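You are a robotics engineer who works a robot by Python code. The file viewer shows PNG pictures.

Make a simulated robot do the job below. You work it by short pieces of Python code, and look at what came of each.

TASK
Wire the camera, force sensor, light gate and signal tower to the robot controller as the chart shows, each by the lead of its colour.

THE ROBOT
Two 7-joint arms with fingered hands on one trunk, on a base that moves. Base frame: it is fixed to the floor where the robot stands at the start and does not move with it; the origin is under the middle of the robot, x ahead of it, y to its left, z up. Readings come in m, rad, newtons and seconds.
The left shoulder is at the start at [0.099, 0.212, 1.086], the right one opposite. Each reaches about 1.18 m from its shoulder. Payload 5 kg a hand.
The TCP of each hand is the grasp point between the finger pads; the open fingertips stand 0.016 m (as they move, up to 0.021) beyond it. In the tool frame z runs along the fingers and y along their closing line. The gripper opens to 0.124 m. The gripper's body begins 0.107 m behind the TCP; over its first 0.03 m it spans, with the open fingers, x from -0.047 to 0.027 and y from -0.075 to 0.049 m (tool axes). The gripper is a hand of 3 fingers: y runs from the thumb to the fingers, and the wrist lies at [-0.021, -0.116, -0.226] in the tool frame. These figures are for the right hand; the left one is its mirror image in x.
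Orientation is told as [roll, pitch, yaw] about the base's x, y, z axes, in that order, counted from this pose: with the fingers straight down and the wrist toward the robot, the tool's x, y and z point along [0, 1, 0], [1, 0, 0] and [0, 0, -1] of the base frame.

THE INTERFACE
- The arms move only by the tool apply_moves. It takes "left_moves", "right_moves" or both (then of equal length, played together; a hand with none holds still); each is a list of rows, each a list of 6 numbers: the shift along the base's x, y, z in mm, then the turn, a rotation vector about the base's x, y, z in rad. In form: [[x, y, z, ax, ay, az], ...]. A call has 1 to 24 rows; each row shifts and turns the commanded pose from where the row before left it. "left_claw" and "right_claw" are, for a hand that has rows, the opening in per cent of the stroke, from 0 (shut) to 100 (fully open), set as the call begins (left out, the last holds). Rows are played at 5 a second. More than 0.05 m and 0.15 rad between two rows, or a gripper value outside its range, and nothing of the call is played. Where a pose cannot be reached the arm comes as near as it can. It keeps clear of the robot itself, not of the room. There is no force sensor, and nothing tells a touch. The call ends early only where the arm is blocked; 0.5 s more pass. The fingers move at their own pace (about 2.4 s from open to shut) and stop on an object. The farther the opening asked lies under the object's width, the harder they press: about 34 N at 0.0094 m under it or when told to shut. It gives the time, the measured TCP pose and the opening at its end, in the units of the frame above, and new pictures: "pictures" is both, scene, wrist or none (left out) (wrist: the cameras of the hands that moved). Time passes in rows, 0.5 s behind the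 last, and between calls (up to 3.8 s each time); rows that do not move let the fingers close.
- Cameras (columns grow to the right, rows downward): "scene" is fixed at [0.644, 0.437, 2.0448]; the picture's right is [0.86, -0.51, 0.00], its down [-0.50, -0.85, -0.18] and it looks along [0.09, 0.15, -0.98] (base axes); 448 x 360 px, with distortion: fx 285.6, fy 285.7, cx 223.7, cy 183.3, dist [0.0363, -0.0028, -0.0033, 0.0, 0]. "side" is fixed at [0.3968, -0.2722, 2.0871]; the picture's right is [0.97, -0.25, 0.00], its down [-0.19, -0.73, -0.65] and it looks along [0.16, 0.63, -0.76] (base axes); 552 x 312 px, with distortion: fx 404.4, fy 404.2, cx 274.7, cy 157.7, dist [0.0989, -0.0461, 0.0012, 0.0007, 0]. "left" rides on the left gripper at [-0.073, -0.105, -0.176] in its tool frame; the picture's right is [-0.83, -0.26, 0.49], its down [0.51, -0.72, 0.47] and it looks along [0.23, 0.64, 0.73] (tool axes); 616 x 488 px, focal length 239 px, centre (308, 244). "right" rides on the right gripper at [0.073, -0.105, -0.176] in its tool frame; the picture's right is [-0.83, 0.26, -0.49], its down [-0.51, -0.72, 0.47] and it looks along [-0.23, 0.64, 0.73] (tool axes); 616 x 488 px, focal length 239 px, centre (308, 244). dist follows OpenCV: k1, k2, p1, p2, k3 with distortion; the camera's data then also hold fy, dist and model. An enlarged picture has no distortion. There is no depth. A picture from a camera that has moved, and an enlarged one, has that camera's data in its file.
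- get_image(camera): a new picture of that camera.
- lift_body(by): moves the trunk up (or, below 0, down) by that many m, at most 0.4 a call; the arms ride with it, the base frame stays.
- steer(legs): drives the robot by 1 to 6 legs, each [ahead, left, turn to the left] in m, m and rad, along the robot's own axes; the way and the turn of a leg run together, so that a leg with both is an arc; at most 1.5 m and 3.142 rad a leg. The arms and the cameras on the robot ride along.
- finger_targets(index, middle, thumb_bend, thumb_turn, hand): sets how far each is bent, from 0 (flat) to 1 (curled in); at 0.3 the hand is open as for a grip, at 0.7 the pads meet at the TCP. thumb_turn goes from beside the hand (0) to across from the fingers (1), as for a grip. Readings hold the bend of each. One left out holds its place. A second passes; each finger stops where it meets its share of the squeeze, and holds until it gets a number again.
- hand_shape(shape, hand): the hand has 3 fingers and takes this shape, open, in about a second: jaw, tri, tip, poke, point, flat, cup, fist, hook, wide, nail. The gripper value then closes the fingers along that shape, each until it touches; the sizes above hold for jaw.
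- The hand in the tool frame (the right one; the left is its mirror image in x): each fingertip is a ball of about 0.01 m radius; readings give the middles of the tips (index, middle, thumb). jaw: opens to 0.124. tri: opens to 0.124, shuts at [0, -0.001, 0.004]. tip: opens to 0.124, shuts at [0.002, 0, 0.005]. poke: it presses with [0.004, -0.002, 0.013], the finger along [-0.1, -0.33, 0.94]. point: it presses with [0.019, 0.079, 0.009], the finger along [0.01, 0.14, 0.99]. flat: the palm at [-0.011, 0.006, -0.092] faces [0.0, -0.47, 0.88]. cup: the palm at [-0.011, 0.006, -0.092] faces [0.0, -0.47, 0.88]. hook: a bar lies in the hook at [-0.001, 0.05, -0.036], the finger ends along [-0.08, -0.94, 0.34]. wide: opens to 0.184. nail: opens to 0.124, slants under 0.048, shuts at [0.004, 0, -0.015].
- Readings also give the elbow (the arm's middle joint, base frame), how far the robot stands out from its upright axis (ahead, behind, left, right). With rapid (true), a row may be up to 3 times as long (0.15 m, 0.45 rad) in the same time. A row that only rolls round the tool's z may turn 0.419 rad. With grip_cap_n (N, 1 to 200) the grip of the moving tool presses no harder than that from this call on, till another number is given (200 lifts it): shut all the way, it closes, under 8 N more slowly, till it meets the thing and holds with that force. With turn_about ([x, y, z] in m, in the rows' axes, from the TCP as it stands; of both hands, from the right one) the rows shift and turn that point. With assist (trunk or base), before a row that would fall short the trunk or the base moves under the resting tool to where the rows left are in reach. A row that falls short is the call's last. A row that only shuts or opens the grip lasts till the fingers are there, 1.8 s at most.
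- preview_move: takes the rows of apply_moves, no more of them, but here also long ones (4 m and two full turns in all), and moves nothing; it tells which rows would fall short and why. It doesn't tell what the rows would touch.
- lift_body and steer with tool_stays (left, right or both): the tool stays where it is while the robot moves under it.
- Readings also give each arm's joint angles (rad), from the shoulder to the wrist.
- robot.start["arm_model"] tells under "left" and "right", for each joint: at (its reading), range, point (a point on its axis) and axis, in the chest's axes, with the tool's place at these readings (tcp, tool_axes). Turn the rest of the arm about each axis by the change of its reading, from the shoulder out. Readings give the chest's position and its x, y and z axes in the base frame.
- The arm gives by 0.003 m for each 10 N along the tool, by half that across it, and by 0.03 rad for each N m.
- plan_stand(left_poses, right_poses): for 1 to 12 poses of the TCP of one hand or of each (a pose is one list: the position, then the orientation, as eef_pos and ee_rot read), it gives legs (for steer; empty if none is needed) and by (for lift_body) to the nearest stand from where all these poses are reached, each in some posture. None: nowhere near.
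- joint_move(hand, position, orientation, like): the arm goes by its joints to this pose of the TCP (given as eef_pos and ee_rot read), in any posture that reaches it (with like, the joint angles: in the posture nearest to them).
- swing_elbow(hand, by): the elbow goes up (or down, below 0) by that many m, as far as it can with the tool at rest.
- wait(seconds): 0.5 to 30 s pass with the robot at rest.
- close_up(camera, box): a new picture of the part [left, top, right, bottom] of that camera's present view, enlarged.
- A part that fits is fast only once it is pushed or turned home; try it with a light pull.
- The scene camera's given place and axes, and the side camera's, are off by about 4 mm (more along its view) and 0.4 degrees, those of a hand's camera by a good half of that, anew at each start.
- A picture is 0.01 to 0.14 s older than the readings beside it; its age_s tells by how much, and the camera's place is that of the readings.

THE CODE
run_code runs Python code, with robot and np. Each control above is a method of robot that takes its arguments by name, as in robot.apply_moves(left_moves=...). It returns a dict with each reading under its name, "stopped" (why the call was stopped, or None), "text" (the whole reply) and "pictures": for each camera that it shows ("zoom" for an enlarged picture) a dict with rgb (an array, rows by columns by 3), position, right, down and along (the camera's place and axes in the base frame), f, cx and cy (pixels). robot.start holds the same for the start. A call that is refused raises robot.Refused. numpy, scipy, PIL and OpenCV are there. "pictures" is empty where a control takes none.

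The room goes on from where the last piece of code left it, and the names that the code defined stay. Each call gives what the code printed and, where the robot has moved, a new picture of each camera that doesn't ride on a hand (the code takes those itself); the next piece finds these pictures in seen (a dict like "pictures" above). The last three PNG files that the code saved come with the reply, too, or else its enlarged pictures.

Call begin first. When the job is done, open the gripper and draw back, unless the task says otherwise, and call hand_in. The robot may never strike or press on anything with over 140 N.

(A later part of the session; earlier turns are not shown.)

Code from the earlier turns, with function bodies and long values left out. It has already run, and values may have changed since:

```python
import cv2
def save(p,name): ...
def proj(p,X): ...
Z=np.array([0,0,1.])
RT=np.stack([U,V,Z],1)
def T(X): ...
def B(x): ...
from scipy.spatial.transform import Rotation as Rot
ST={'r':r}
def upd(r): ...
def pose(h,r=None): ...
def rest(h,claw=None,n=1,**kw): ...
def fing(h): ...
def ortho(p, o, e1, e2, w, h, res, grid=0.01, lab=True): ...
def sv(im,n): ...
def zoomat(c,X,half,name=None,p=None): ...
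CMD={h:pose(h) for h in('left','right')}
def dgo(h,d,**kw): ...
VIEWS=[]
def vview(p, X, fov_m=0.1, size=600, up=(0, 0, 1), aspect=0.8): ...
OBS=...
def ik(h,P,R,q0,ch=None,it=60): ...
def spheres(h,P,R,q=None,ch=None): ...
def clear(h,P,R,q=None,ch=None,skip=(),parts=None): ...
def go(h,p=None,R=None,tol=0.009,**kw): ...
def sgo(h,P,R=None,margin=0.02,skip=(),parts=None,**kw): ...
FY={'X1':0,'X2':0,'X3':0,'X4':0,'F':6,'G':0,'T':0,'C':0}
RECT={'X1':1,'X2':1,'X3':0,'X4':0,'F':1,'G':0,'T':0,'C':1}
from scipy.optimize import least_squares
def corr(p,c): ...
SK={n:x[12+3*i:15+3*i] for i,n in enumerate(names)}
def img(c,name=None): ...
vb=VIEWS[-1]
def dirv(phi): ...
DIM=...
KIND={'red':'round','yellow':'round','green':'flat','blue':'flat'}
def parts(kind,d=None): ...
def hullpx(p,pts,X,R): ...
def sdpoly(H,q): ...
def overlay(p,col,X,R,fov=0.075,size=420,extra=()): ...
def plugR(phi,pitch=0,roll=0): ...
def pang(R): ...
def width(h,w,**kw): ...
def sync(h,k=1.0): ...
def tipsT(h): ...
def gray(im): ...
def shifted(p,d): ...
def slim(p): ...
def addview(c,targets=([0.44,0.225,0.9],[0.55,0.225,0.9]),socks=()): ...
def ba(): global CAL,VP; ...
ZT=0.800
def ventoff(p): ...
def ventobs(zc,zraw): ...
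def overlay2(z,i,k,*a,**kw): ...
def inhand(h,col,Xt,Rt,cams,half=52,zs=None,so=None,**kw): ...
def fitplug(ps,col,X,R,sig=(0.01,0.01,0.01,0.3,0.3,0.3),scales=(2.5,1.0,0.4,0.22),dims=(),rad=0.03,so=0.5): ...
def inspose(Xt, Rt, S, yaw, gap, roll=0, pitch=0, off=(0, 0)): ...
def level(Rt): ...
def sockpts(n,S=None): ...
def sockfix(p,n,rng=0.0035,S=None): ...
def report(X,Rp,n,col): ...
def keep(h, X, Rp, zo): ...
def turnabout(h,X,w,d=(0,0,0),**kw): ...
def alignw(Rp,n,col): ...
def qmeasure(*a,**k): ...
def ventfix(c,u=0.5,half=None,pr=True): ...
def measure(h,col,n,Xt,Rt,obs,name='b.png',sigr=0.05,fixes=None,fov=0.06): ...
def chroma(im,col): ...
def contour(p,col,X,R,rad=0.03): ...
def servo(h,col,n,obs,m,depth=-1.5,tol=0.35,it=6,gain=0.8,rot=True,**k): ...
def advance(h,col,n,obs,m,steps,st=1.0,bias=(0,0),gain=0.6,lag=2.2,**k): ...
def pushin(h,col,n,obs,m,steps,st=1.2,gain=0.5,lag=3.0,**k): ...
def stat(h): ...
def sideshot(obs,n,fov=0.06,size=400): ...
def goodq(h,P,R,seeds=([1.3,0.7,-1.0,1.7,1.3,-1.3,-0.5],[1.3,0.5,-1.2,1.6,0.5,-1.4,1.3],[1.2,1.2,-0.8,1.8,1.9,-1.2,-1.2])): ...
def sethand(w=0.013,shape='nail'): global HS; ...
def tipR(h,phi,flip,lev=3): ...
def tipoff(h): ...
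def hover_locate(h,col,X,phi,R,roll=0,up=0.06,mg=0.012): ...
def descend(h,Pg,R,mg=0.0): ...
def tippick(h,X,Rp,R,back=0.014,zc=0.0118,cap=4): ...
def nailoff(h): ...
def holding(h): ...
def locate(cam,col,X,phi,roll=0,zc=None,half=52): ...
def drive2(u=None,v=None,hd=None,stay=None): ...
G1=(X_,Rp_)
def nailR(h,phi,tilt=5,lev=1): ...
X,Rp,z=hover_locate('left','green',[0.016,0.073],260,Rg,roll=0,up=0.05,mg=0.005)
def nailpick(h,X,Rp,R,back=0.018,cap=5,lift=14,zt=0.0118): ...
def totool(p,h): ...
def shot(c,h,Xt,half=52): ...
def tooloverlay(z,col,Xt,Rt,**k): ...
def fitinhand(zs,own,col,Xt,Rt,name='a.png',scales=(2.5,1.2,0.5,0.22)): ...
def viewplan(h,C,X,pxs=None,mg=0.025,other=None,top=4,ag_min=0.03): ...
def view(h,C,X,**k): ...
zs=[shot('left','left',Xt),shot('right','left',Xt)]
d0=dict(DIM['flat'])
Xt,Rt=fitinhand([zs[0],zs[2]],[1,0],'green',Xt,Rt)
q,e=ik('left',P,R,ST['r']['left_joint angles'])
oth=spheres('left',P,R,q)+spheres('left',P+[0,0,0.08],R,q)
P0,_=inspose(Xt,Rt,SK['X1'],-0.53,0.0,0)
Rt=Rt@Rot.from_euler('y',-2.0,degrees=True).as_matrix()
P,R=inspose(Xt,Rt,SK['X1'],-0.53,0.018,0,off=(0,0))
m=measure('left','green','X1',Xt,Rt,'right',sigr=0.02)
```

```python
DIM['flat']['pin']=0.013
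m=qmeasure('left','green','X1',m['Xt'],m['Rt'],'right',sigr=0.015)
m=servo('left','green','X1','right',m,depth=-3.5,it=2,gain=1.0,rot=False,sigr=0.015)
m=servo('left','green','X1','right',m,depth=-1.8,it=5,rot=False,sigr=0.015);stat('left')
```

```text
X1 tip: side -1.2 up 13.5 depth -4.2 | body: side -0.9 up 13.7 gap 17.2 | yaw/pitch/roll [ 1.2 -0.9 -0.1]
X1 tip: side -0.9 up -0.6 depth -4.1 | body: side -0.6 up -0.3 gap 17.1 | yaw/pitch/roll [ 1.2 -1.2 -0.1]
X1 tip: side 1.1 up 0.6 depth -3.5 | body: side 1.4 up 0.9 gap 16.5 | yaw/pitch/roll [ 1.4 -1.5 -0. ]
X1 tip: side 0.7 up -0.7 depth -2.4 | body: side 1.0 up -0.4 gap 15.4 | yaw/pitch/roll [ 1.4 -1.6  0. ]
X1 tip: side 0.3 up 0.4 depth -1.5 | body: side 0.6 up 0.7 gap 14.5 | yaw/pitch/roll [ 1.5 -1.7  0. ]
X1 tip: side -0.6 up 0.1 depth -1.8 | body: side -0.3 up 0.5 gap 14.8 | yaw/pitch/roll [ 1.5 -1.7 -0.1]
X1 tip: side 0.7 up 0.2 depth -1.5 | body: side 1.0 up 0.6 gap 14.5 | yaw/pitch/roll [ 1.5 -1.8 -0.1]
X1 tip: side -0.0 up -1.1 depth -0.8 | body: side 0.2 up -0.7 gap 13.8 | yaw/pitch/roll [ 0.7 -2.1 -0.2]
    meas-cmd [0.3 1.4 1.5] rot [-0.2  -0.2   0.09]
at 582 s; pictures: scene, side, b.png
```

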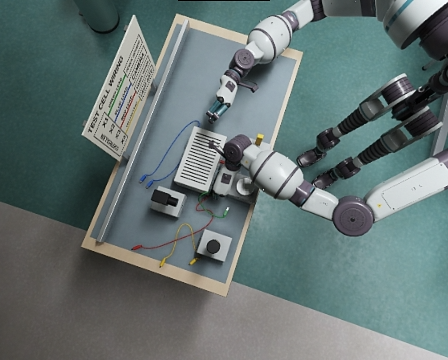

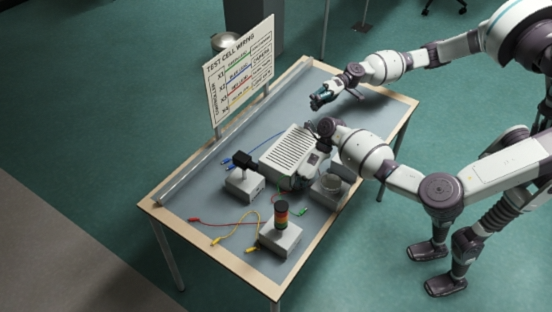

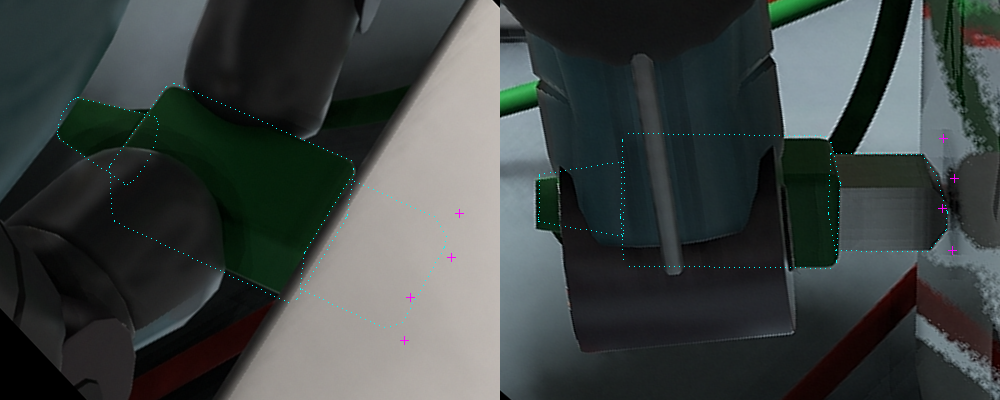

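```python
rest('left',0,1,grip_cap_n=18)
m=advance('left','green','X1','right',m,6,gain=0.5,lag=2.5,sigr=0.03);stat('left')
```

```text
X1 tip: side -0.7 up 0.2 depth -0.5 | body: side -0.3 up 0.8 gap 13.5 | yaw/pitch/roll [ 1.4 -2.6 -1. ]
    lag 0.7 Xt [-21.8  -4.   -9. ] tips [[-6.2, 12.0, -13.7], [-3.6, -16.4, -17.1]]
X1 tip: side -0.9 up -1.2 depth -0.3 | body: side -0.6 up -0.6 gap 13.3 | yaw/pitch/roll [ 1.3 -2.3 -1.6]
    lag 1.5 Xt [-21.2  -3.8  -9.6] tips [[-6.2, 12.0, -13.7], [-3.6, -16.4, -17.1]]
X1 tip: side 1.5 up 1.4 depth 0.3 | body: side 1.8 up 2.0 gap 12.7 | yaw/pitch/roll [ 1.3 -2.4 -1.7]
    lag 1.8 Xt [-19.5  -5.   -8.2] tips [[-6.2, 12.0, -13.7], [-3.6, -16.4, -17.1]]
X1 tip: side -0.3 up -0.5 depth 1.3 | body: side -0.2 up 0.0 gap 11.7 | yaw/pitch/roll [ 0.4 -2.5 -2.5]
    lag 1.8 Xt [-21.3  -4.1  -8.1] tips [[-6.2, 12.0, -13.7], [-3.6, -16.4, -17.1]]
X1 tip: side 0.3 up 0.2 depth 2.2 | body: side 0.4 up 0.7 gap 10.8 | yaw/pitch/roll [ 0.3 -2.  -2.3]
    lag 2.0 Xt [-19.8  -3.9  -9. ] tips [[-5.6, 12.4, -13.1], [-3.6, -16.4, -17.1]]
X1 tip: side 0.6 up 0.0 depth 3.3 | body: side 0.4 up 0.5 gap 9.7 | yaw/pitch/roll [-0.9 -2.2 -2.7]
    lag 1.8 Xt [-19.   -3.5  -8.6] tips [[-5.6, 12.4, -13.1], [-3.6, -16.4, -17.1]]
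    meas-cmd [1.  0.1 2.2] rot [-0.2 -0.2  0.2]
at 586 s; pictures: scene, side, b.png
```

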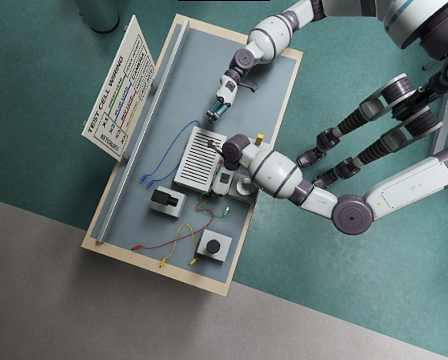

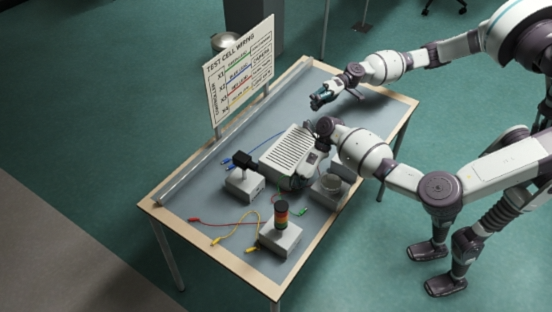

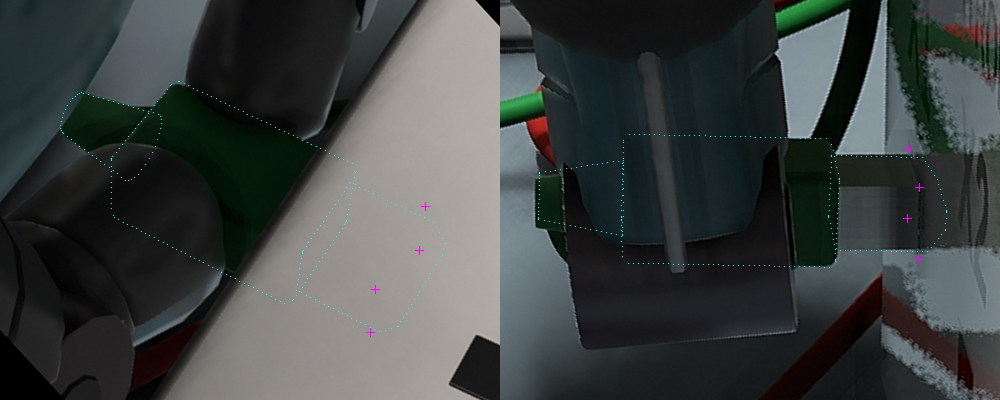

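```python
def pushin(h,col,n,obs,m,steps,st=1.2,gain=0.25,lag=3.0,**k):
    d0=m['d'][1]*1000;tot=0;pin=DIM[KIND[col]]['pin']*1000;arm=pin+17
    for j in range(steps):
        a=m['R'][:,0];e=dirv(FY[n]);mv=e*np.clip(a@e*arm*gain,-0.5,0.5)+Z*np.clip(a[2]*arm*gain,-0.5,0.5)+dirv(FY[n]+90)*st;tot+=st
        dgo(h,mv,step=0.002,quiet=True)
        try: m=qmeasure(h,col,n,m['Xt'],m['Rt'],obs,**k)
        except ValueError: print('lost');break
        lg=tot-(m['d'][1]*1000-d0);print('    lag %.1f'%lg,'Xt',(m['Xt']*1000).round(1),'meas-cmd',((pose(h)[0]-CMD[h][0])*1000).round(1))
        if lg>lag or np.linalg.norm(np.cross(m['R'][:,0],dirv(FY[n]+90)))>0.13 or m['d'][1]*1000>pin-0.7: break
    return m
rest('left',0,1,grip_cap_n=24)
m=pushin('left','green','X1','right',m,12,lag=5,sigr=0.02);fing('left')
sv(sideshot('right','X1',size=500),'a.png')
```

```text
X1 tip: side -0.2 up -0.3 depth 4.0 | body: side -0.4 up 0.1 gap 9.0 | yaw/pitch/roll [-1.1 -1.9 -2.9]
    lag 0.6 Xt [-20.2  -4.   -9.1] meas-cmd [-0.4 -0.9  1.5]
X1 tip: side 0.5 up -0.2 depth 4.4 | body: side 0.2 up 0.2 gap 8.6 | yaw/pitch/roll [-1.5 -1.8 -2.8]
    lag 1.3 Xt [-18.7  -4.1  -9.9] meas-cmd [-0.2 -0.2  1.3]
X1 tip: side 0.9 up -0.0 depth 6.0 | body: side 0.6 up 0.3 gap 7.0 | yaw/pitch/roll [-1.4 -1.3 -2.8]
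    lag 0.9 Xt [-21.5  -4.2  -9.9] meas-cmd [ 0.4 -2.5  1.2]
X1 tip: side 1.1 up 0.1 depth 6.7 | body: side 0.8 up 0.3 gap 6.3 | yaw/pitch/roll [-1.2 -0.8 -2.9]
    lag 1.4 Xt [-18.6  -4.2 -10.4] meas-cmd [-0.2 -0.6  1.5]
X1 tip: side -0.1 up -0.1 depth 7.4 | body: side -0.3 up 0.1 gap 5.6 | yaw/pitch/roll [-1.1 -1.  -2.9]
    lag 2.0 Xt [-20.6  -3.3  -8.9] meas-cmd [ 0.1 -2.1  1.9]
X1 tip: side 0.3 up -0.0 depth 7.7 | body: side 0.2 up 0.1 gap 5.3 | yaw/pitch/roll [-0.6 -0.7 -2.8]
    lag 2.8 Xt [-20.7  -3.3  -9.4] meas-cmd [ 0.5 -3.   1.7]
X1 tip: side 0.2 up 0.4 depth 8.4 | body: side 0.1 up 0.6 gap 4.6 | yaw/pitch/roll [-0.7 -0.7 -2.9]
    lag 3.4 Xt [-17.6  -3.4  -9.5] meas-cmd [ 0.7 -1.5  2.2]
X1 tip: side -0.1 up 0.0 depth 8.5 | body: side 0.1 up 0.1 gap 4.5 | yaw/pitch/roll [ 0.5 -0.5 -3.1]
    lag 4.5 Xt [-17.6  -2.8  -9.3] meas-cmd [ 1.1 -2.5  2.1]
X1 tip: side -1.5 up -0.6 depth 8.7 | body: side -1.2 up -0.5 gap 4.3 | yaw/pitch/roll [ 1.1 -0.5 -3.1]
    lag 5.5 Xt [-18.   -2.2  -8.8] meas-cmd [ 0.5 -3.4  1.9]
nail 0.0069 [0.74, 1.0, 0.5, 1.0] [[-0.0056, 0.0124, -0.0131], [0.0135, -0.0028, -0.0712], [-0.0015, -0.0156, -0.017]]
at 591 s; pictures: scene, side, b.png, a.png
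```

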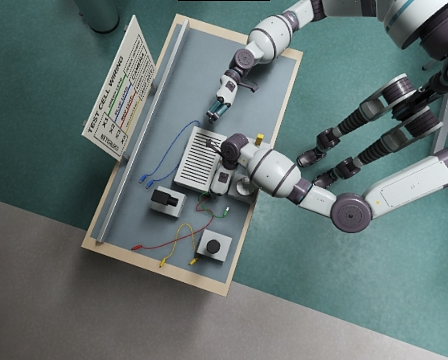

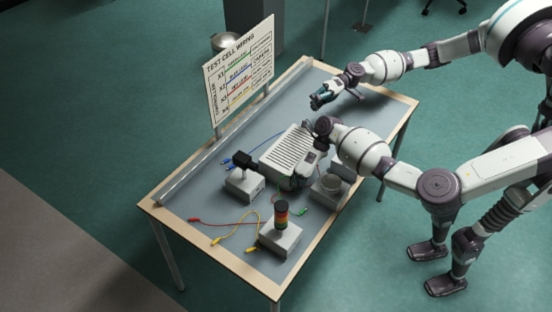

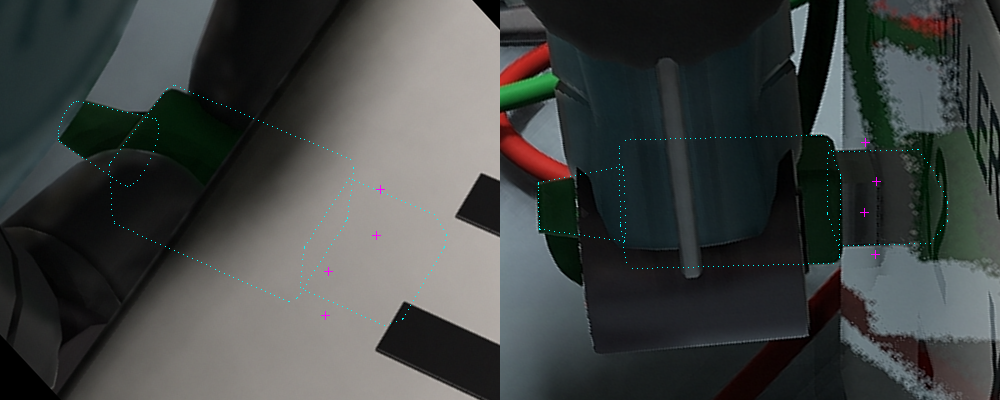

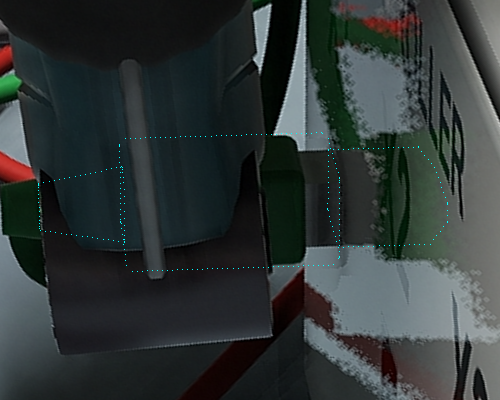

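```python
print(clear('left',*pose('left')))
rest('left',0,1,grip_cap_n=28)
m=pushin('left','green','X1','right',m,5,lag=4,gain=0.0,sigr=0.01);fing('left');print(clear('left',*pose('left')))
sv(sideshot('right','X1',size=500),'a.png')
z=zoomat('right',SK['X1']+[0,-0.03,0.04],52);save(vview(z,SK['X1']+[0,-0.03,0.04],0.15,500),'b.png')
```

```text
(0.0023, 'ctl', 'thumb3')
X1 tip: side 2.7 up 5.7 depth 14.5 | body: side 3.0 up 5.8 gap -1.5 | yaw/pitch/roll [ 1.4 -0.4 -3. ]
    lag -4.7 Xt [-23.4  -7.2 -14.4] meas-cmd [-0.2 -3.8  2. ]
nail 0.0067 [0.74, 1.0, 0.5, 1.0] [[-0.0056, 0.0124, -0.0131], [0.0135, -0.0028, -0.0712], [-0.0015, -0.0156, -0.017]]
(0.0015, 'ctl', 'thumb3')
at 592 s; pictures: scene, side, a.png, b.png
```

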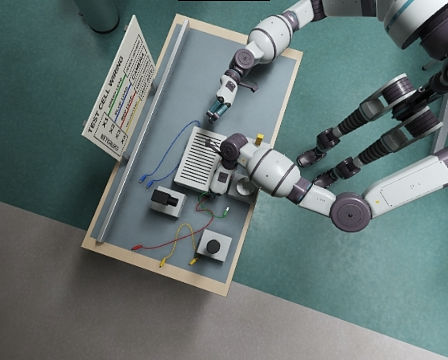

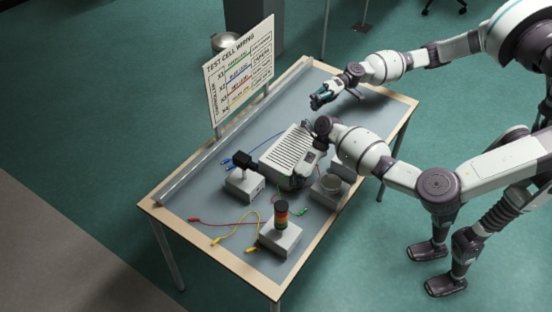

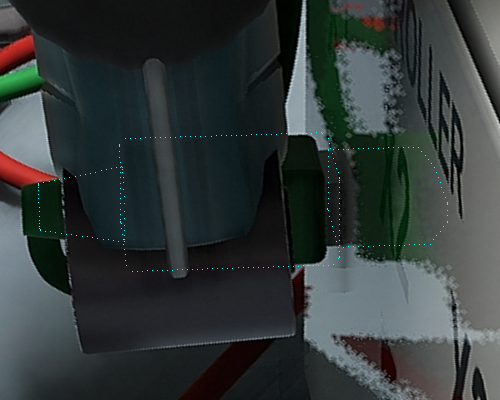

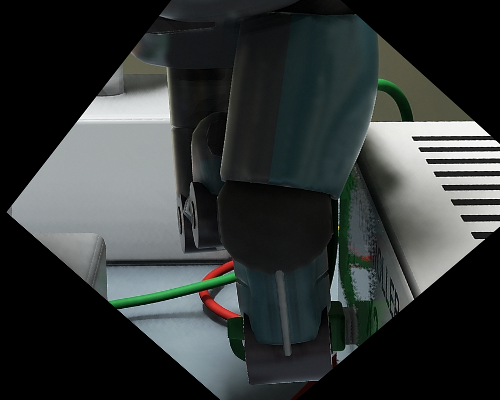

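```python
P,R=pose('left');c=P+R@np.array([-0.004,0,-0.01])
turnabout('left',c,np.radians([3,0,0]),[0,1.0,0],step=0.001,astep=0.015,settle=1);a=sideshot('right','X1');print(clear('left',*pose('left')))
dgo('left',[0,1.5,0],step=0.001);b=sideshot('right','X1')
dgo('left',[0,1.2,0],step=0.001);c=sideshot('right','X1');print(clear('left',*pose('left')))
sv(np.hstack([a,b,c]),'a.png')
```

```text
left at [0.4184 0.1816 0.8335] err mm [ 0.  -3.3  1.4] rot deg [-0.33 -0.26  0.27] w 0.0067 q [ 1.35  0.09 -1.49  1.26  0.43 -1.64  2.03]
(0.002, 'ctl', 'thumb1')
left at [0.4183 0.1819 0.8332] err mm [-0.1 -4.5  1.1] rot deg [-0.33 -0.26  0.38] w 0.0067 q [ 1.35  0.08 -1.49  1.26  0.43 -1.64  2.03]
left at [0.4184 0.1823 0.8336] err mm [-0.  -5.3  1.5] rot deg [-0.21 -0.26  0.43] w 0.0067 q [ 1.35  0.08 -1.49  1.25  0.43 -1.64  2.03]
(0.0012, 'ctl', 'thumb1')
at 594 s; pictures: scene, side, a.png
```

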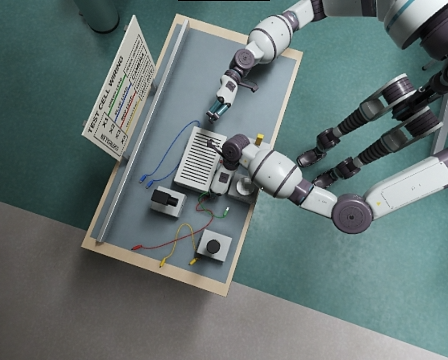

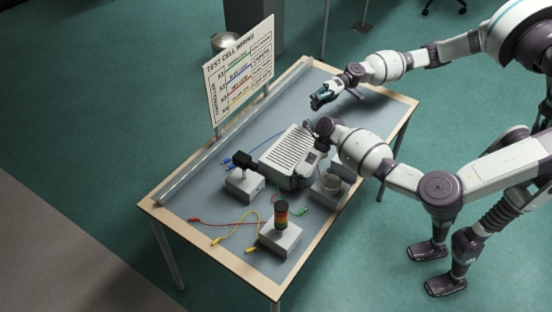

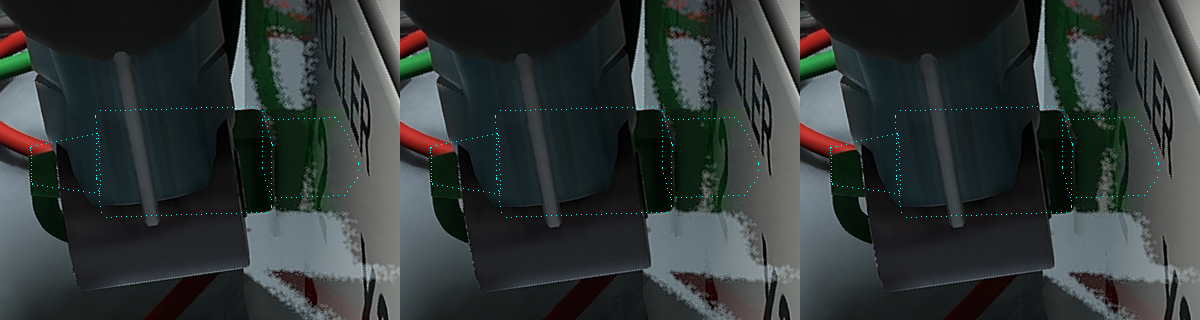

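```python
dgo('left',[0,-5.5,0],step=0.0015,quiet=True);stat('left')
dgo('left',[0,-3,0],step=0.001,quiet=True);stat('left');a=sideshot('right','X1')
dgo('left',[0,1.5,0],step=0.001,quiet=True);stat('left')
width('left',0.028)
dgo('left',[0,-3,8],step=0.003,quiet=True)
dgo('left',[0,-3,40],step=0.01,quiet=True);b=sideshot('right','X1')
dgo('left',[0,0,130],step=0.02,settle=1,grip_cap_n=200);c=sideshot('right','X1')
sv(np.hstack([a,b,c]),'a.png')
save(vview(zoomat('right',[0.35,0.16,0.85],90),[0.35,0.16,0.85],0.3,700),'b.png')
```

```text
meas-cmd [ 0.1 -0.2  1.7] rot [-0.21 -0.37  0.38]
    meas-cmd [1.  1.8 2.4] rot [-0.37 -0.5   0.1 ]
    meas-cmd [0.9 0.2 2.2] rot [-0.43 -0.38  0.04]
left at [0.4179 0.177  1.0118] err mm [-0.5  2.3  1.7] rot deg [-0.32 -0.32  0.21] w 0.0291 q [ 1.51  0.14 -1.38  1.46  0.56 -1.87  1.97]
at 603 s; pictures: scene, side, a.png, b.png
```

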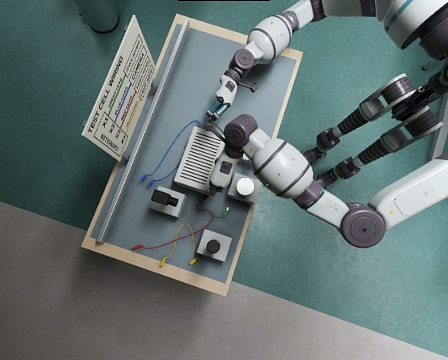

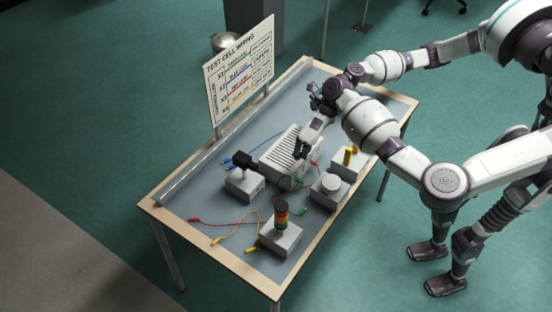

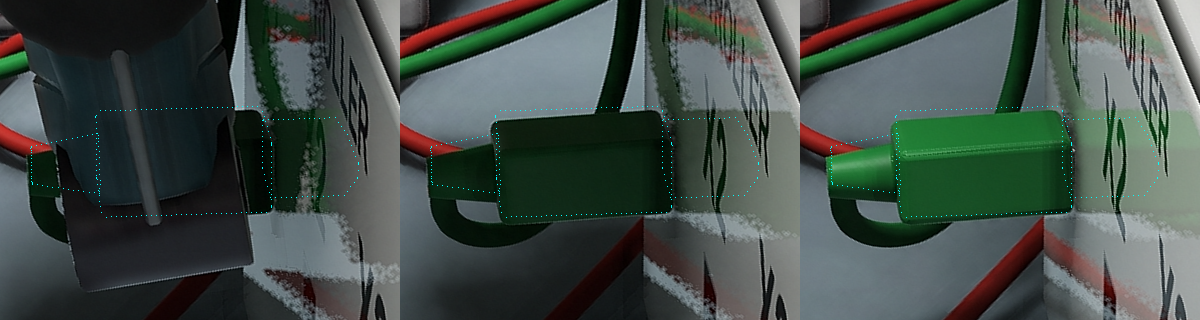

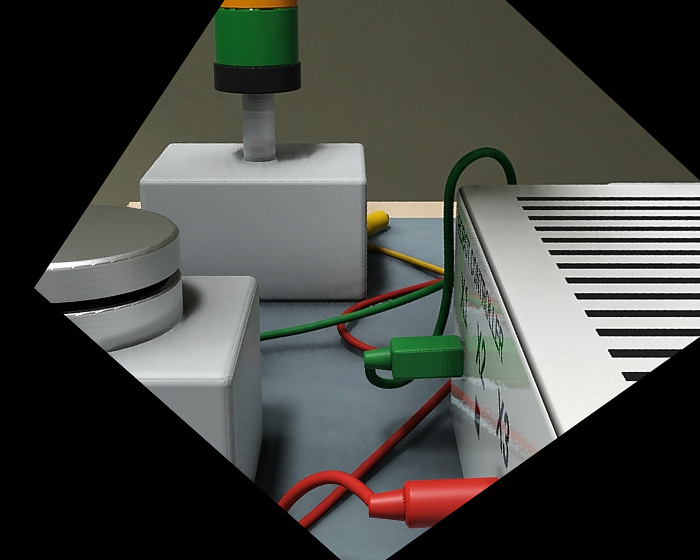

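```python
sgo('right',[0.75,0.3,1.1])
sethand(0.026);Rg=nailR('left',350)
sgo('left',[0.36,0.08,1.02],Rg)
sgo('left',[0.315,0.105,0.90],Rg,settle=2,margin=0.01)
z=zoomat('left',[0.335,0.105,0.807],70)
sv(ortho(z,[0.27,0.16,0.81],[1,0,0],[0,-1,0],0.13,0.11,0.0002),'a.png')
X_,Rp_,i=fitplug([z],'green',[0.3458,0.105,0.808],G1[1],sig=(.01,.01,.002,.5,.2,.3),scales=(4,2,1,0.4,0.22),so=0.01);print(X_,pang(Rp_),i)
sv(overlay(z,'green',X_,Rp_,size=500),'b.png')
```

```text
right at [0.7524 0.3001 1.1007] err mm [2.4 0.1 0.7] rot deg [ 0.   -0.23  0.09] w 0.0269 q [-0.12  0.87  0.41  2.05  2.27 -0.4  -1.58]
left at [0.3599 0.0816 1.0226] err mm [-0.1  1.6  2.6] rot deg [ 0.19  0.56 -0.1 ] w 0.0291 q [ 1.58  0.61 -1.4   1.58  1.48 -0.93 -0.08]
left at [0.3162 0.1051 0.901 ] err mm [1.2 0.1 1. ] rot deg [ 0.12  0.52 -0.04] w 0.0291 q [ 1.46  0.52 -1.43  1.32  1.53 -0.82 -0.3 ]
[0.339  0.1053 0.8093] [-8.  -0.2 93.2] (164, 0.83, array([ 0., -0.]))
at 611 s; pictures: scene, side, a.png, b.png
```

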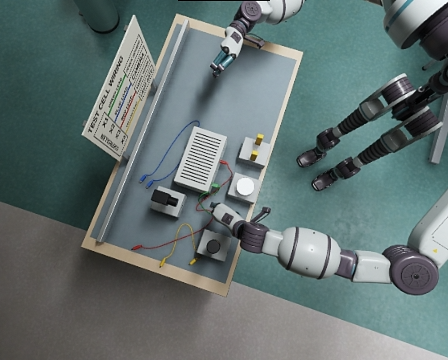

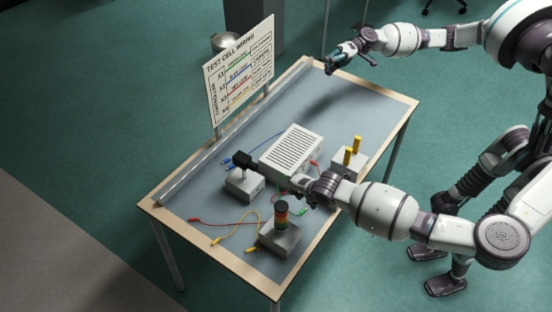

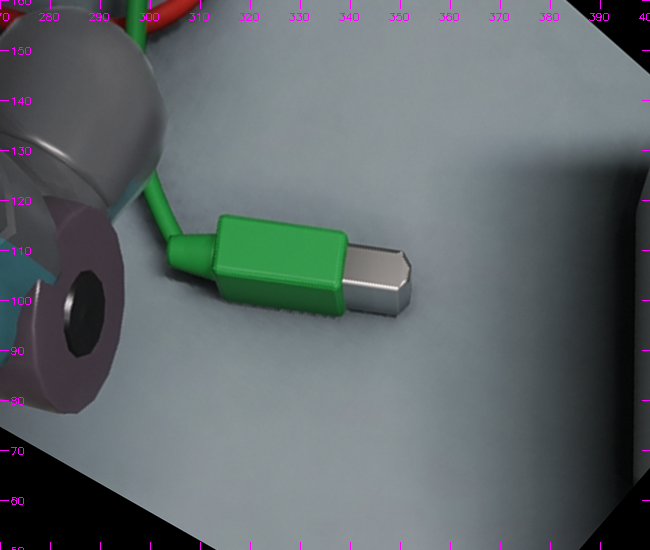

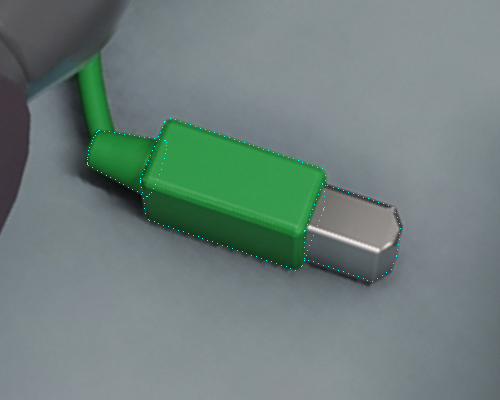

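```python
def topple(h,X,phi,R,finger=0,mg=0.003,extra=0):
    # finger 0: index pushes toward the thumb; 2: thumb pushes toward the index
    f=np.array(ST['r'][h+'_fingertips'])[finger];y=R[:,1].copy();y[2]=0;y/=np.linalg.norm(y);d=-y if finger==0 else y
    c=X-dirv(phi)*0.0135;c[2]=ZT+0.0128;Pg=c-d*(0.00585+0.0094+0.004)-R@f
    descend(h,Pg,R,mg=mg);print(tipsT(h)[:,2])
    dgo(h,d*4,step=0.002,quiet=True)
    dgo(h,d*(18+extra)+Z*12,step=0.003,quiet=True)
    dgo(h,Z*30,step=0.01,quiet=True);return X+d*0.0135
upd(robot.hand_shape(shape='tip',hand='left'));width('left',0.055);sethand(0.055,'tip')
Rg=tipR('left',352,True,0)
X,Rp,z=locate('left','green',X_,352,90)
Xn=topple('left',X,352,Rg)
go('left',[0.31,0.09,0.87],Rg,settle=1)
z=zoomat('left',Xn,60);sv(ortho(z,[0.28,0.14,0.807],[1,0,0],[0,-1,0],0.11,0.09,0.0002),'a.png')
```

```text
green [0.3387 0.1063 0.8079] [-7.8 -0.  90. ] (219, 0.65)
clear at grip (0.0477, 'force', 'idx2')
check left (0.0477, 'force', 'idx2') ikerr 0.0000 arms (0.428, 'idx4', 'tips') q [ 1.4   0.52 -1.5   1.33  1.35 -0.7  -0.2 ]
left at [0.3206 0.0899 0.8171] err mm [-1.8  0.  -0.5] rot deg [-0.4   0.06  0.01] w 0.054 q [ 1.4   0.51 -1.5   1.32  1.36 -0.71 -0.21]
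[0.812  0.8145]
left at [0.3105 0.0865 0.8699] err mm [ 0.5 -3.5 -0.1] rot deg [-0.4   0.06  0.01] w 0.0541 q [ 1.45  0.55 -1.48  1.38  1.38 -0.77 -0.19]
at 622 s; pictures: scene, side, a.png
```

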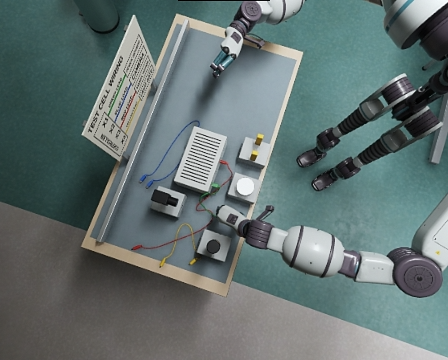

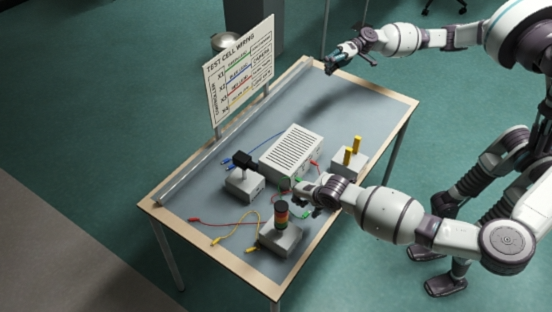

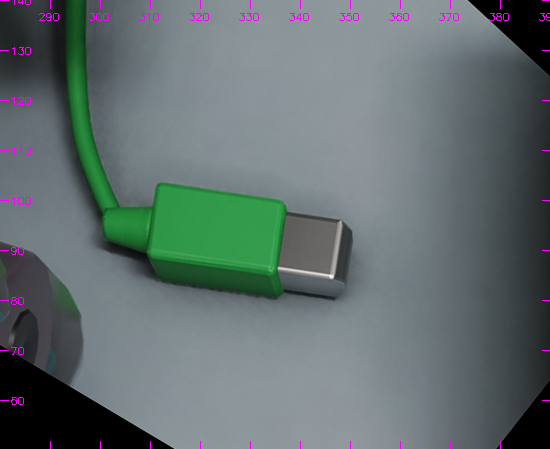

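```python
upd(robot.hand_shape(shape='nail',hand='left'));width('left',0.026);sethand(0.026)
Rg=nailR('left',353,7)
go('left',[0.30,0.095,0.85],Rg,settle=2)
X,Rp,z=locate('left','green',[0.336,0.09],353,0)
Rg=nailR('left',pang(Rp)[0]+2,7)
Xp=nailpick('left',X,Rp,Rg,zt=0.0115);assert holding('left')
rest('left',0,2,grip_cap_n=12);fing('left')
dgo('left',[0,-10,40],step=0.01,settle=1)
Xt=np.array([-0.021,-0.003,-0.009]);Rt=Rg.T@Rp
Xt,Rt=fitinhand([shot('left','left',Xt)],[1],'green',Xt,Rt)
```

```text
left at [0.3007 0.0928 0.8512] err mm [ 0.7 -2.2  1.2] rot deg [-0.3   0.1   0.16] w 0.0259 q [ 1.4   0.51 -1.41  1.24  1.56 -0.79 -0.35]
green [0.3367 0.0908 0.8059] [-8. -0.  0.] (264, 0.64)
clear at grip (0.0459, 'tower', 'mid')
check left (0.0459, 'tower', 'mid') ikerr 0.0000 arms (0.471, 'idx4', 'idx1') q [ 1.34  0.48 -1.43  1.21  1.52 -0.72 -0.34]
left at [0.3166 0.0942 0.797 ] err mm [-0.3 -0.1 -1.4] rot deg [ 0.11  0.17 -0.15] w 0.0259 q [ 1.34  0.48 -1.43  1.21  1.52 -0.71 -0.34]
touch 2 -1.6 [0.8108 0.8119]
nail 0.0098 [0.74, 0.99, 0.5, 1.0] [[-0.0062, 0.0124, -0.0142], [0.0119, -0.0047, -0.0681], [-0.0026, -0.0183, -0.0168]]
nail 0.0098 [0.74, 0.99, 0.5, 1.0] [[-0.0062, 0.0124, -0.0142], [0.0116, -0.0041, -0.0689], [-0.0026, -0.0183, -0.0168]]
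nail 0.0078 [0.74, 1.0, 0.5, 1.0] [[-0.0061, 0.0109, -0.014], [0.0131, -0.0035, -0.0701], [-0.0026, -0.0183, -0.0168]]
left at [0.3178 0.0842 0.848 ] err mm [ 0.8 -0.1 -0.8] rot deg [-0.1  -0.15  0.07] w 0.0073 q [ 1.4   0.54 -1.43  1.31  1.51 -0.76 -0.26]
[-19.6306  -2.8772  -4.8646] (216, 0.48, array([-0., -0.]))
[[-0.9746 -0.0618 -0.2153]
 [-0.035   0.9914 -0.1264]
 [ 0.2213 -0.1156 -0.9683]]
at 636 s; pictures: scene, side, a.png
```

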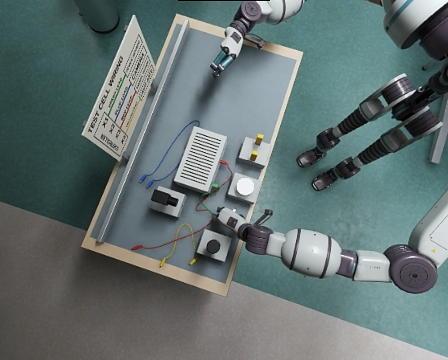

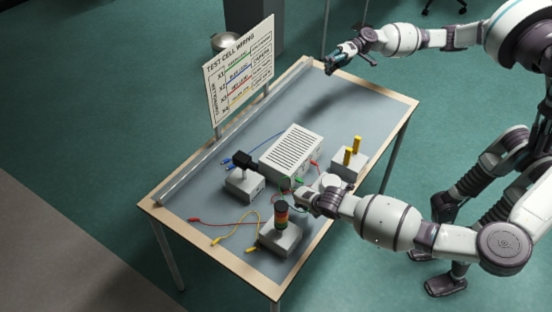

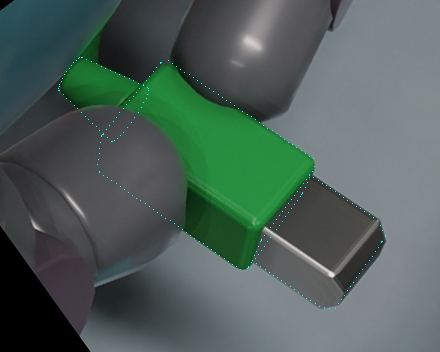

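```python
sethand(0.016)
sgo('left',[0.33,0.0,0.90],nailR('left',10,7),step=0.012,margin=0.01)
sgo('left',[0.38,-0.06,0.90],nailR('left',50,7),step=0.012,margin=0.01)
sgo('left',[0.445,-0.085,0.87],nailR('left',90,7),step=0.012,margin=0.01,settle=2);assert holding('left')
img('left','a.png')
P,R=inspose(Xt,Rt,SK['F'],0,0.0,0);q,e=ik('left',P,R,ST['r']['left_joint angles']);print(clear('left',P,R,q),e,q.round(2))
oth=spheres('left',P,R,q)
OBS['body']=('cyl',[0.913,-0.429,0.7],0.2,0.7)
for C in([0.80,-0.07,0.82],[0.85,-0.08,0.85],[0.80,-0.06,0.92],[0.88,-0.07,0.95]):
    for o in viewplan('right',C,SK['F'],other=oth,top=2): print(C,round(o[0],2),o[1:4],o[5].round(2),o[6:])
```

```text
left at [ 0.3313 -0.0002  0.8982] err mm [ 1.3 -0.2 -1.8] rot deg [ 0.1  -0.03  0.06] w 0.0073 q [ 1.41  0.77 -1.46  1.71  1.13 -0.76  0.38]
left at [ 0.3789 -0.0577  0.8985] err mm [-1.1  2.3 -1.5] rot deg [0.05 0.07 0.12] w 0.0073 q [ 1.24  0.8  -1.36  2.05  0.48 -1.26  1.39]
left at [ 0.4453 -0.0849  0.8679] err mm [ 0.3  0.1 -2.1] rot deg [-0.01  0.09  0.  ] w 0.0076 q [ 1.08  0.58 -1.32  2.08  0.27 -1.9   2.  ]
(0.0051, 'force', 'idx1') 4.131553160466591e-05 [ 0.99  0.47 -1.17  1.9   0.28 -1.75  1.97]
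[0.8, -0.07, 0.82] -0.09 ((190, 240), -80, array([ 0.617 , -0.0553,  0.9364])) [ 0.15  0.87 -0.88  2.18  1.11  0.51 -2.47] ((0.0518, 'table', 'cam'), (0.074, 'idx1', 'thumb3'))
[0.8, -0.07, 0.82] -0.34 ((220, 150), -80, array([0.6493, 0.0032, 0.9586])) [ 0.11  0.81 -0.86  2.17  1.27  0.82 -2.67] ((0.0443, 'body', 'fore'), (0.071, 'mid', 'fore'))
[0.85, -0.08, 0.85] -0.11 ((220, 150), -60, array([0.6972, 0.034 , 0.9546])) [-0.31  0.56 -0.29  2.3   1.2   0.35 -2.33] ((0.03, 'body', 'upper'), (0.098, 'idx2', 'fore'))
[0.85, -0.08, 0.85] -0.17 ((190, 240), -80, array([ 0.6582, -0.0642,  0.9512])) [ 0.    0.94 -0.78  2.3   1.23  0.45 -2.58] ((0.0501, 'body', 'fore'), (0.087, 'mid', 'fore'))
[0.8, -0.06, 0.92] 0.48 ((200, 330), -80, array([ 0.5855, -0.0918,  0.9359])) [-0.01  0.58 -0.38  2.37  0.91 -0.61 -2.1 ] ((0.0308, 'body', 'upper'), (0.045, 'mid', 'fore'))
[0.8, -0.06, 0.92] -0.07 ((120, 180), -40, array([0.6399, 0.0501, 1.0175])) [-0.13  0.66 -0.29  2.36  1.64  0.25 -2.31] ((0.032, 'post2', 'thumb1'), (0.036, 'idx2', 'fore'))
[0.88, -0.07, 0.95] 0.47 ((200, 330), -20, array([ 0.6729, -0.0185,  0.9916])) [-0.27  0.58  0.02  2.36  1.95 -0.44 -2.  ] ((0.0353, 'body', 'upper'), (0.066, 'idx2', 'fore'))
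[0.88, -0.07, 0.95] 0.4 ((200, 330), -40, array([ 0.6675, -0.0496,  0.9913])) [-0.25  0.67 -0.06  2.43  1.68 -0.44 -2.05] ((0.0441, 'body', 'upper'), (0.054, 'idx2', 'fore'))
at 643 s; pictures: scene, side, a.png
```

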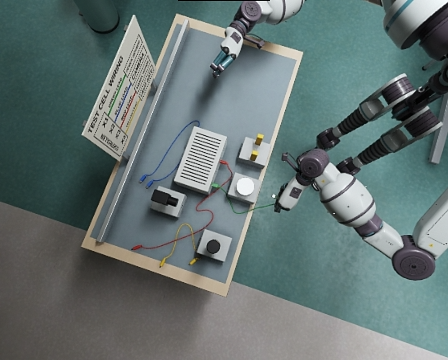

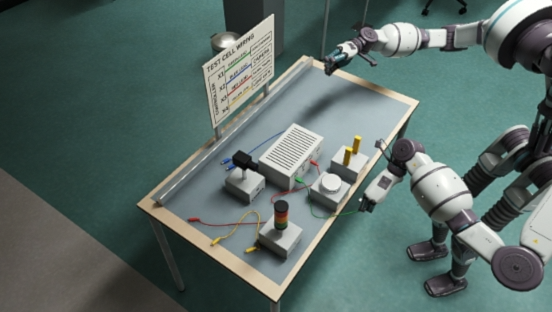

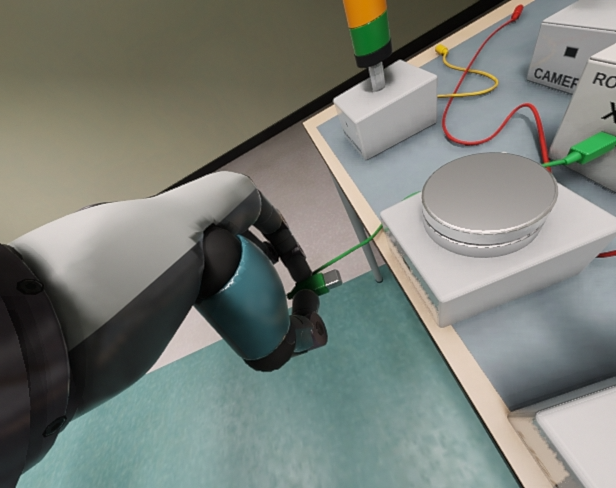

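```python
sgo('right',[0.8,0.08,1.1])
ok=view('right',[0.87,-0.075,0.94],SK['F'],other=oth,mg=0.02)
zb=zoomat('right',SK['F']+[0,-0.03,0.01],52);save(vview(zb,SK['F']+[0,-0.03,0.01],0.17,700),'a.png')
zo=zoomat('left',SK['F']+[0,0.01,0.02],75)
sv(ortho(zo,[0.385,0.07,0.8695],[1,0,0],[0,-1,0],0.125,0.09,0.00018),'b.png')
```

```text
right at [0.7995 0.0826 1.1003] err mm [-0.5  2.6  0.3] rot deg [-0.13  0.15  0.31] w 0.0269 q [-0.59  0.64  0.55  2.51  2.18 -0.28 -1.64]
right at [ 0.6623 -0.021   0.9848] err mm [-2.1 -0.1 -0.6] rot deg [ 0.01 -0.21  0.13] w 0.0269 q [-0.25  0.54  0.    2.35  1.92 -0.45 -2.02]
view (200, 330) -20 (0.0321, 'body', 'upper') (0.061, 'idx2', 'fore')
at 647 s; pictures: scene, side, a.png, b.png
```

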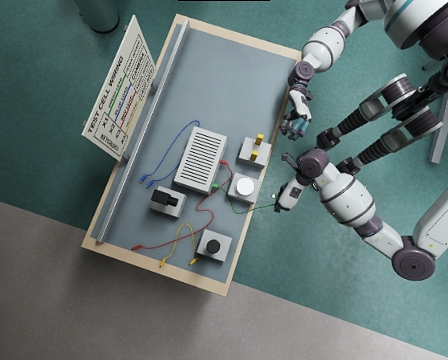

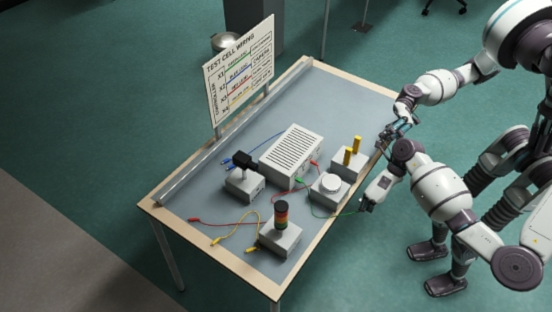

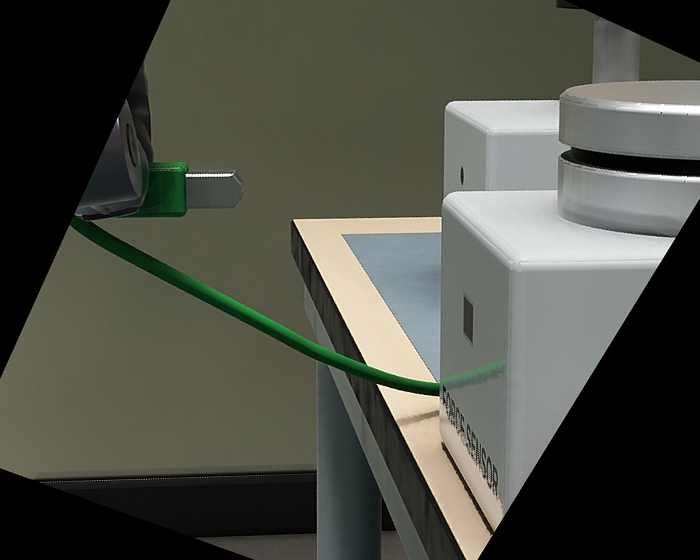

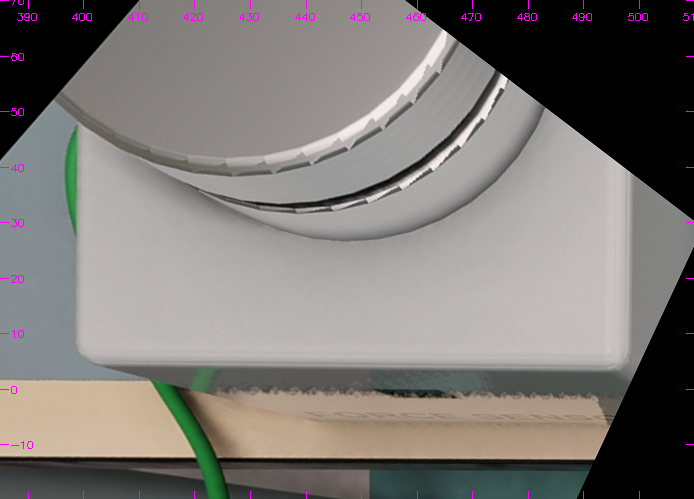

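```python
zs=[shot('left','left',Xt),shot('right','left',Xt)]
Xt,Rt=fitinhand(zs,[1,0],'green',Xt+[0,-0.001,-0.003],nailR('left',90,7).T@plugR(88))
zo=zoomat('left',SK['F']+[0,0.005,0.01],60)
S=np.array([0.446,0.0055,0.845])
zbf,d,s=sockfix(zb,'F',S=S);print('right',d,s)
zof,d2,s2=sockfix(zo,'F',S=S,rng=0.002);print('left',d2,s2)
ims=[]
for z in(zof,zbf):
    v=vview(z,S,0.04,400,aspect=1);im=cv2.convertScaleAbs(v['rgb'],alpha=1.5)
    for e in sockpts('F',S): cv2.drawMarker(im,tuple(int(round(k)) for k in proj(v,B(e))),(255,0,0),cv2.MARKER_CROSS,9,1)
    ims.append(im)
sv(np.hstack(ims),'b.png')
```

```text
[-20.6872  -3.54    -7.2288] (304, 0.54, array([ 0. , -0. , -0.1, -1.5]))
[[-0.9881 -0.0436 -0.1472]
 [-0.0496  0.9981  0.0377]
 [ 0.1452  0.0446 -0.9884]]
right [-0.2  0.6] 0.58
left [-1.1  1.4] 0.87
at 647 s; pictures: a.png, b.png
```

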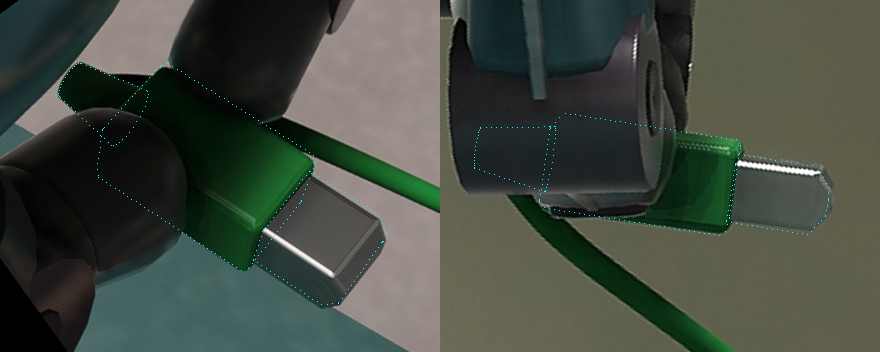

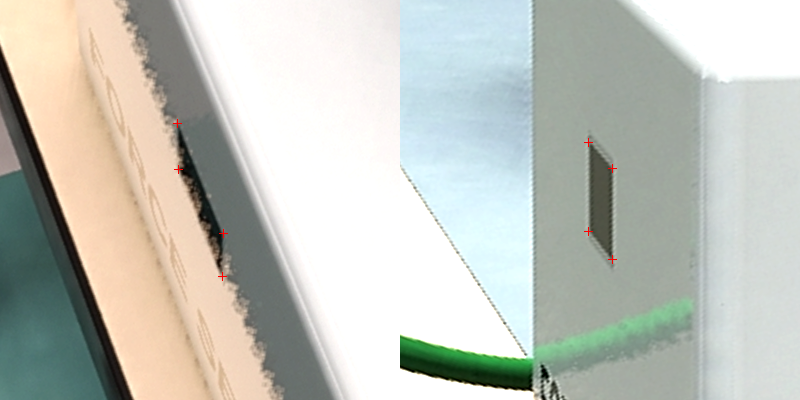

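```python
SK['F']=S.copy();FY['F']=-0.45
def edgeU(p,u0,v0=0.010,v1=0.030,z=0.8695,w=0.008):
    im=ortho(p,[u0-w,v1,z],[1,0,0],[0,-1,0],2*w,v1-v0,0.0001,grid=0);g=cv2.GaussianBlur(gray(im),(0,0),1.2)
    ok=(g.min(1)>3);
    if ok.sum()<30: return None
    pr=np.median(g[ok],0);d=np.abs(np.gradient(pr));d[:20]=0;d[-20:]=0;k=d.argmax();ww=d[k-4:k+5];return u0-w+((np.arange(k-4,k+5)*ww).sum()/ww.sum())*0.0001,d[k]
def fit3(ps,col,X,R,so,sig,scales=(2.0,1.0,0.45,0.22),rad=0.03):
    kind=KIND[col];X=np.array(X,float);sig=np.array(sig,float);cs=[contour(p,col,X,R,rad) for p in ps];n=len(ps);b,r_,_=parts(kind)
    if kind=='round': sig[3]=1e-4
    def un(x):
        R2=R@Rot.from_rotvec(x[3:6]).as_matrix();return X+x[:3]+(R2[:,0]-R[:,0])*0.008,R2
    def dist(x):
        X2,R2=un(x);o=[]
        for i,(p,(q,s)) in enumerate(zip(ps,cs)):
            if len(q)==0: continue
            X3=X2+x[6+3*i:9+3*i];o.append((np.minimum(sdpoly(hullpx(p,b,X3,R2),q),sdpoly(hullpx(p,r_,X3,R2),q))+0.4)/s*1000)
        return np.concatenate(o)
    x=np.zeros(6+3*n);sg=np.r_[sig,np.ravel(so)/1000]
    for s in scales:
        def f(x):
            e=dist(x)/s;k=np.where(e<0,0.5,4.0);e=e*np.sqrt(k/(k+e*e));return np.r_[e*0.5,x/sg]
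        x=least_squares(f,x,x_scale=np.r_[[0.001]*3,[0.05]*3,[0.001]*(3*n)],max_nfev=40).x
    X2,R2=un(x);e=dist(x)
    return X2,R2,x[6:].reshape(-1,3),([len(c[0]) for c in cs],round(float((abs(e)<0.3).mean()),2))
DEV={}
def setdev(n,zof,zbf,u0,v0,v1):
    e=edgeU(zof,u0,v0,v1);print('edge',e);DEV[n]=dict(u=e[0],v=(v0,v1),pose={k:zbf[k] for k in('position','right','down','along')},slid=0)
def obspic(obs,n,X,fix=True):
    z=zoomat(obs,X,52);z.update(DEV[n]['pose'])
    if fix:
        q,d,s=sockfix(z,n,rng=0.0012)
        if s>0.3 and abs(d).max()<1.15: z=q;DEV[n]['pose']['position']=q['position']
        print('obs fix',d,s)
    return z
def measure(h,col,n,Xt,Rt,obs,name='b.png',sigr=0.05,fov=0.06,fix=True):
    P,R=pose(h);X=P+R@Xt;Rp=R@Rt
    zo0=zoomat(h,X-Rp[:,0]*0.008,52)
    if n[0]=='X':
        zo=corr(zo0,ventfix(h,SK[n][0]-0.02));zb=corr(zoomat(obs,(X+SK[n])/2,52),ventfix(obs,SK[n][0]-0.04));so=[[0.15]*3,[0.15]*3]
    else:
        D=DEV[n];e=edgeU(zoomat(h,[D['u'],np.mean(D['v']),0.8695],52),D['u'],*D['v']);print('edge',e)
        zo=shifted(zo0,[e[0]-D['u'],0,0]) if e else zo0;zb=obspic(obs,n,(X+SK[n])/2,fix);so=[[0.15 if e else 1.0,1.5,0.1],[0.1]*3]
    A0=RT.T@np.stack([zo0['right'],zo0['down'],zo0['along']],1);A1=RT.T@np.stack([zo['right'],zo['down'],zo['along']],1);Q=A1@A0.T
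    c0,c1=T(zo0['position']),T(zo['position']);X=c1+Q@(X-c0);Rp=Q@Rp
    X,Rp,off,i=fit3([zo,zb],col,X,Rp,so,(.003,.003,.003,sigr,sigr,sigr));print(i,(off*1000).round(1).tolist())
    d=report(X,Rp,n,col)
    sv(np.hstack([overlay(shifted(z,o),col,X,Rp,fov=fov,size=500,extra=list(sockpts(n)[::(1 if RECT[n] else 8)])) for z,o in zip((zo,zb),off)]),name)
    return dict(X=X,R=Rp,d=d,Xt=R.T@(c0+Q.T@(X+off[0]-c1)-P),Rt=R.T@Q.T@Rp,z=(zo,zb))
zl=zoomat('left',[0.40,0.02,0.8695],52);zl['position']=zof['position'];setdev('F',zl,zbf,0.399,0.010,0.030)
P,R=inspose(Xt,Rt,SK['F'],FY['F'],0.024,0);sync('left')
sgo('left',P,R,step=0.008,margin=0.005,settle=2)
m=measure('left','green','F',Xt,Rt,'right',sigr=0.015)
```

```text
edge (np.float64(0.39744221551142583), np.float32(5.505043))
left at [ 0.443  -0.0373  0.8345] err mm [ 0.3  0.7 -0.4] rot deg [-0.05 -0.04 -0.39] w 0.0072 q [ 1.08  0.48 -1.35  1.94  0.22 -1.86  2.04]
edge (np.float64(0.3986925582738982), np.float32(6.1621017))
obs fix [-0.7 -0.6] 0.44
([168, 126], 0.51) [[-0.0, -1.0, 0.0], [0.0, 0.0, -0.0]]
F tip: side -0.2 up -0.9 depth -8.7 | body: side -0.2 up -0.9 gap 21.7 | yaw/pitch/roll [ 0.2  0.1 -0.4]
at 649 s; pictures: scene, side, b.png
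```

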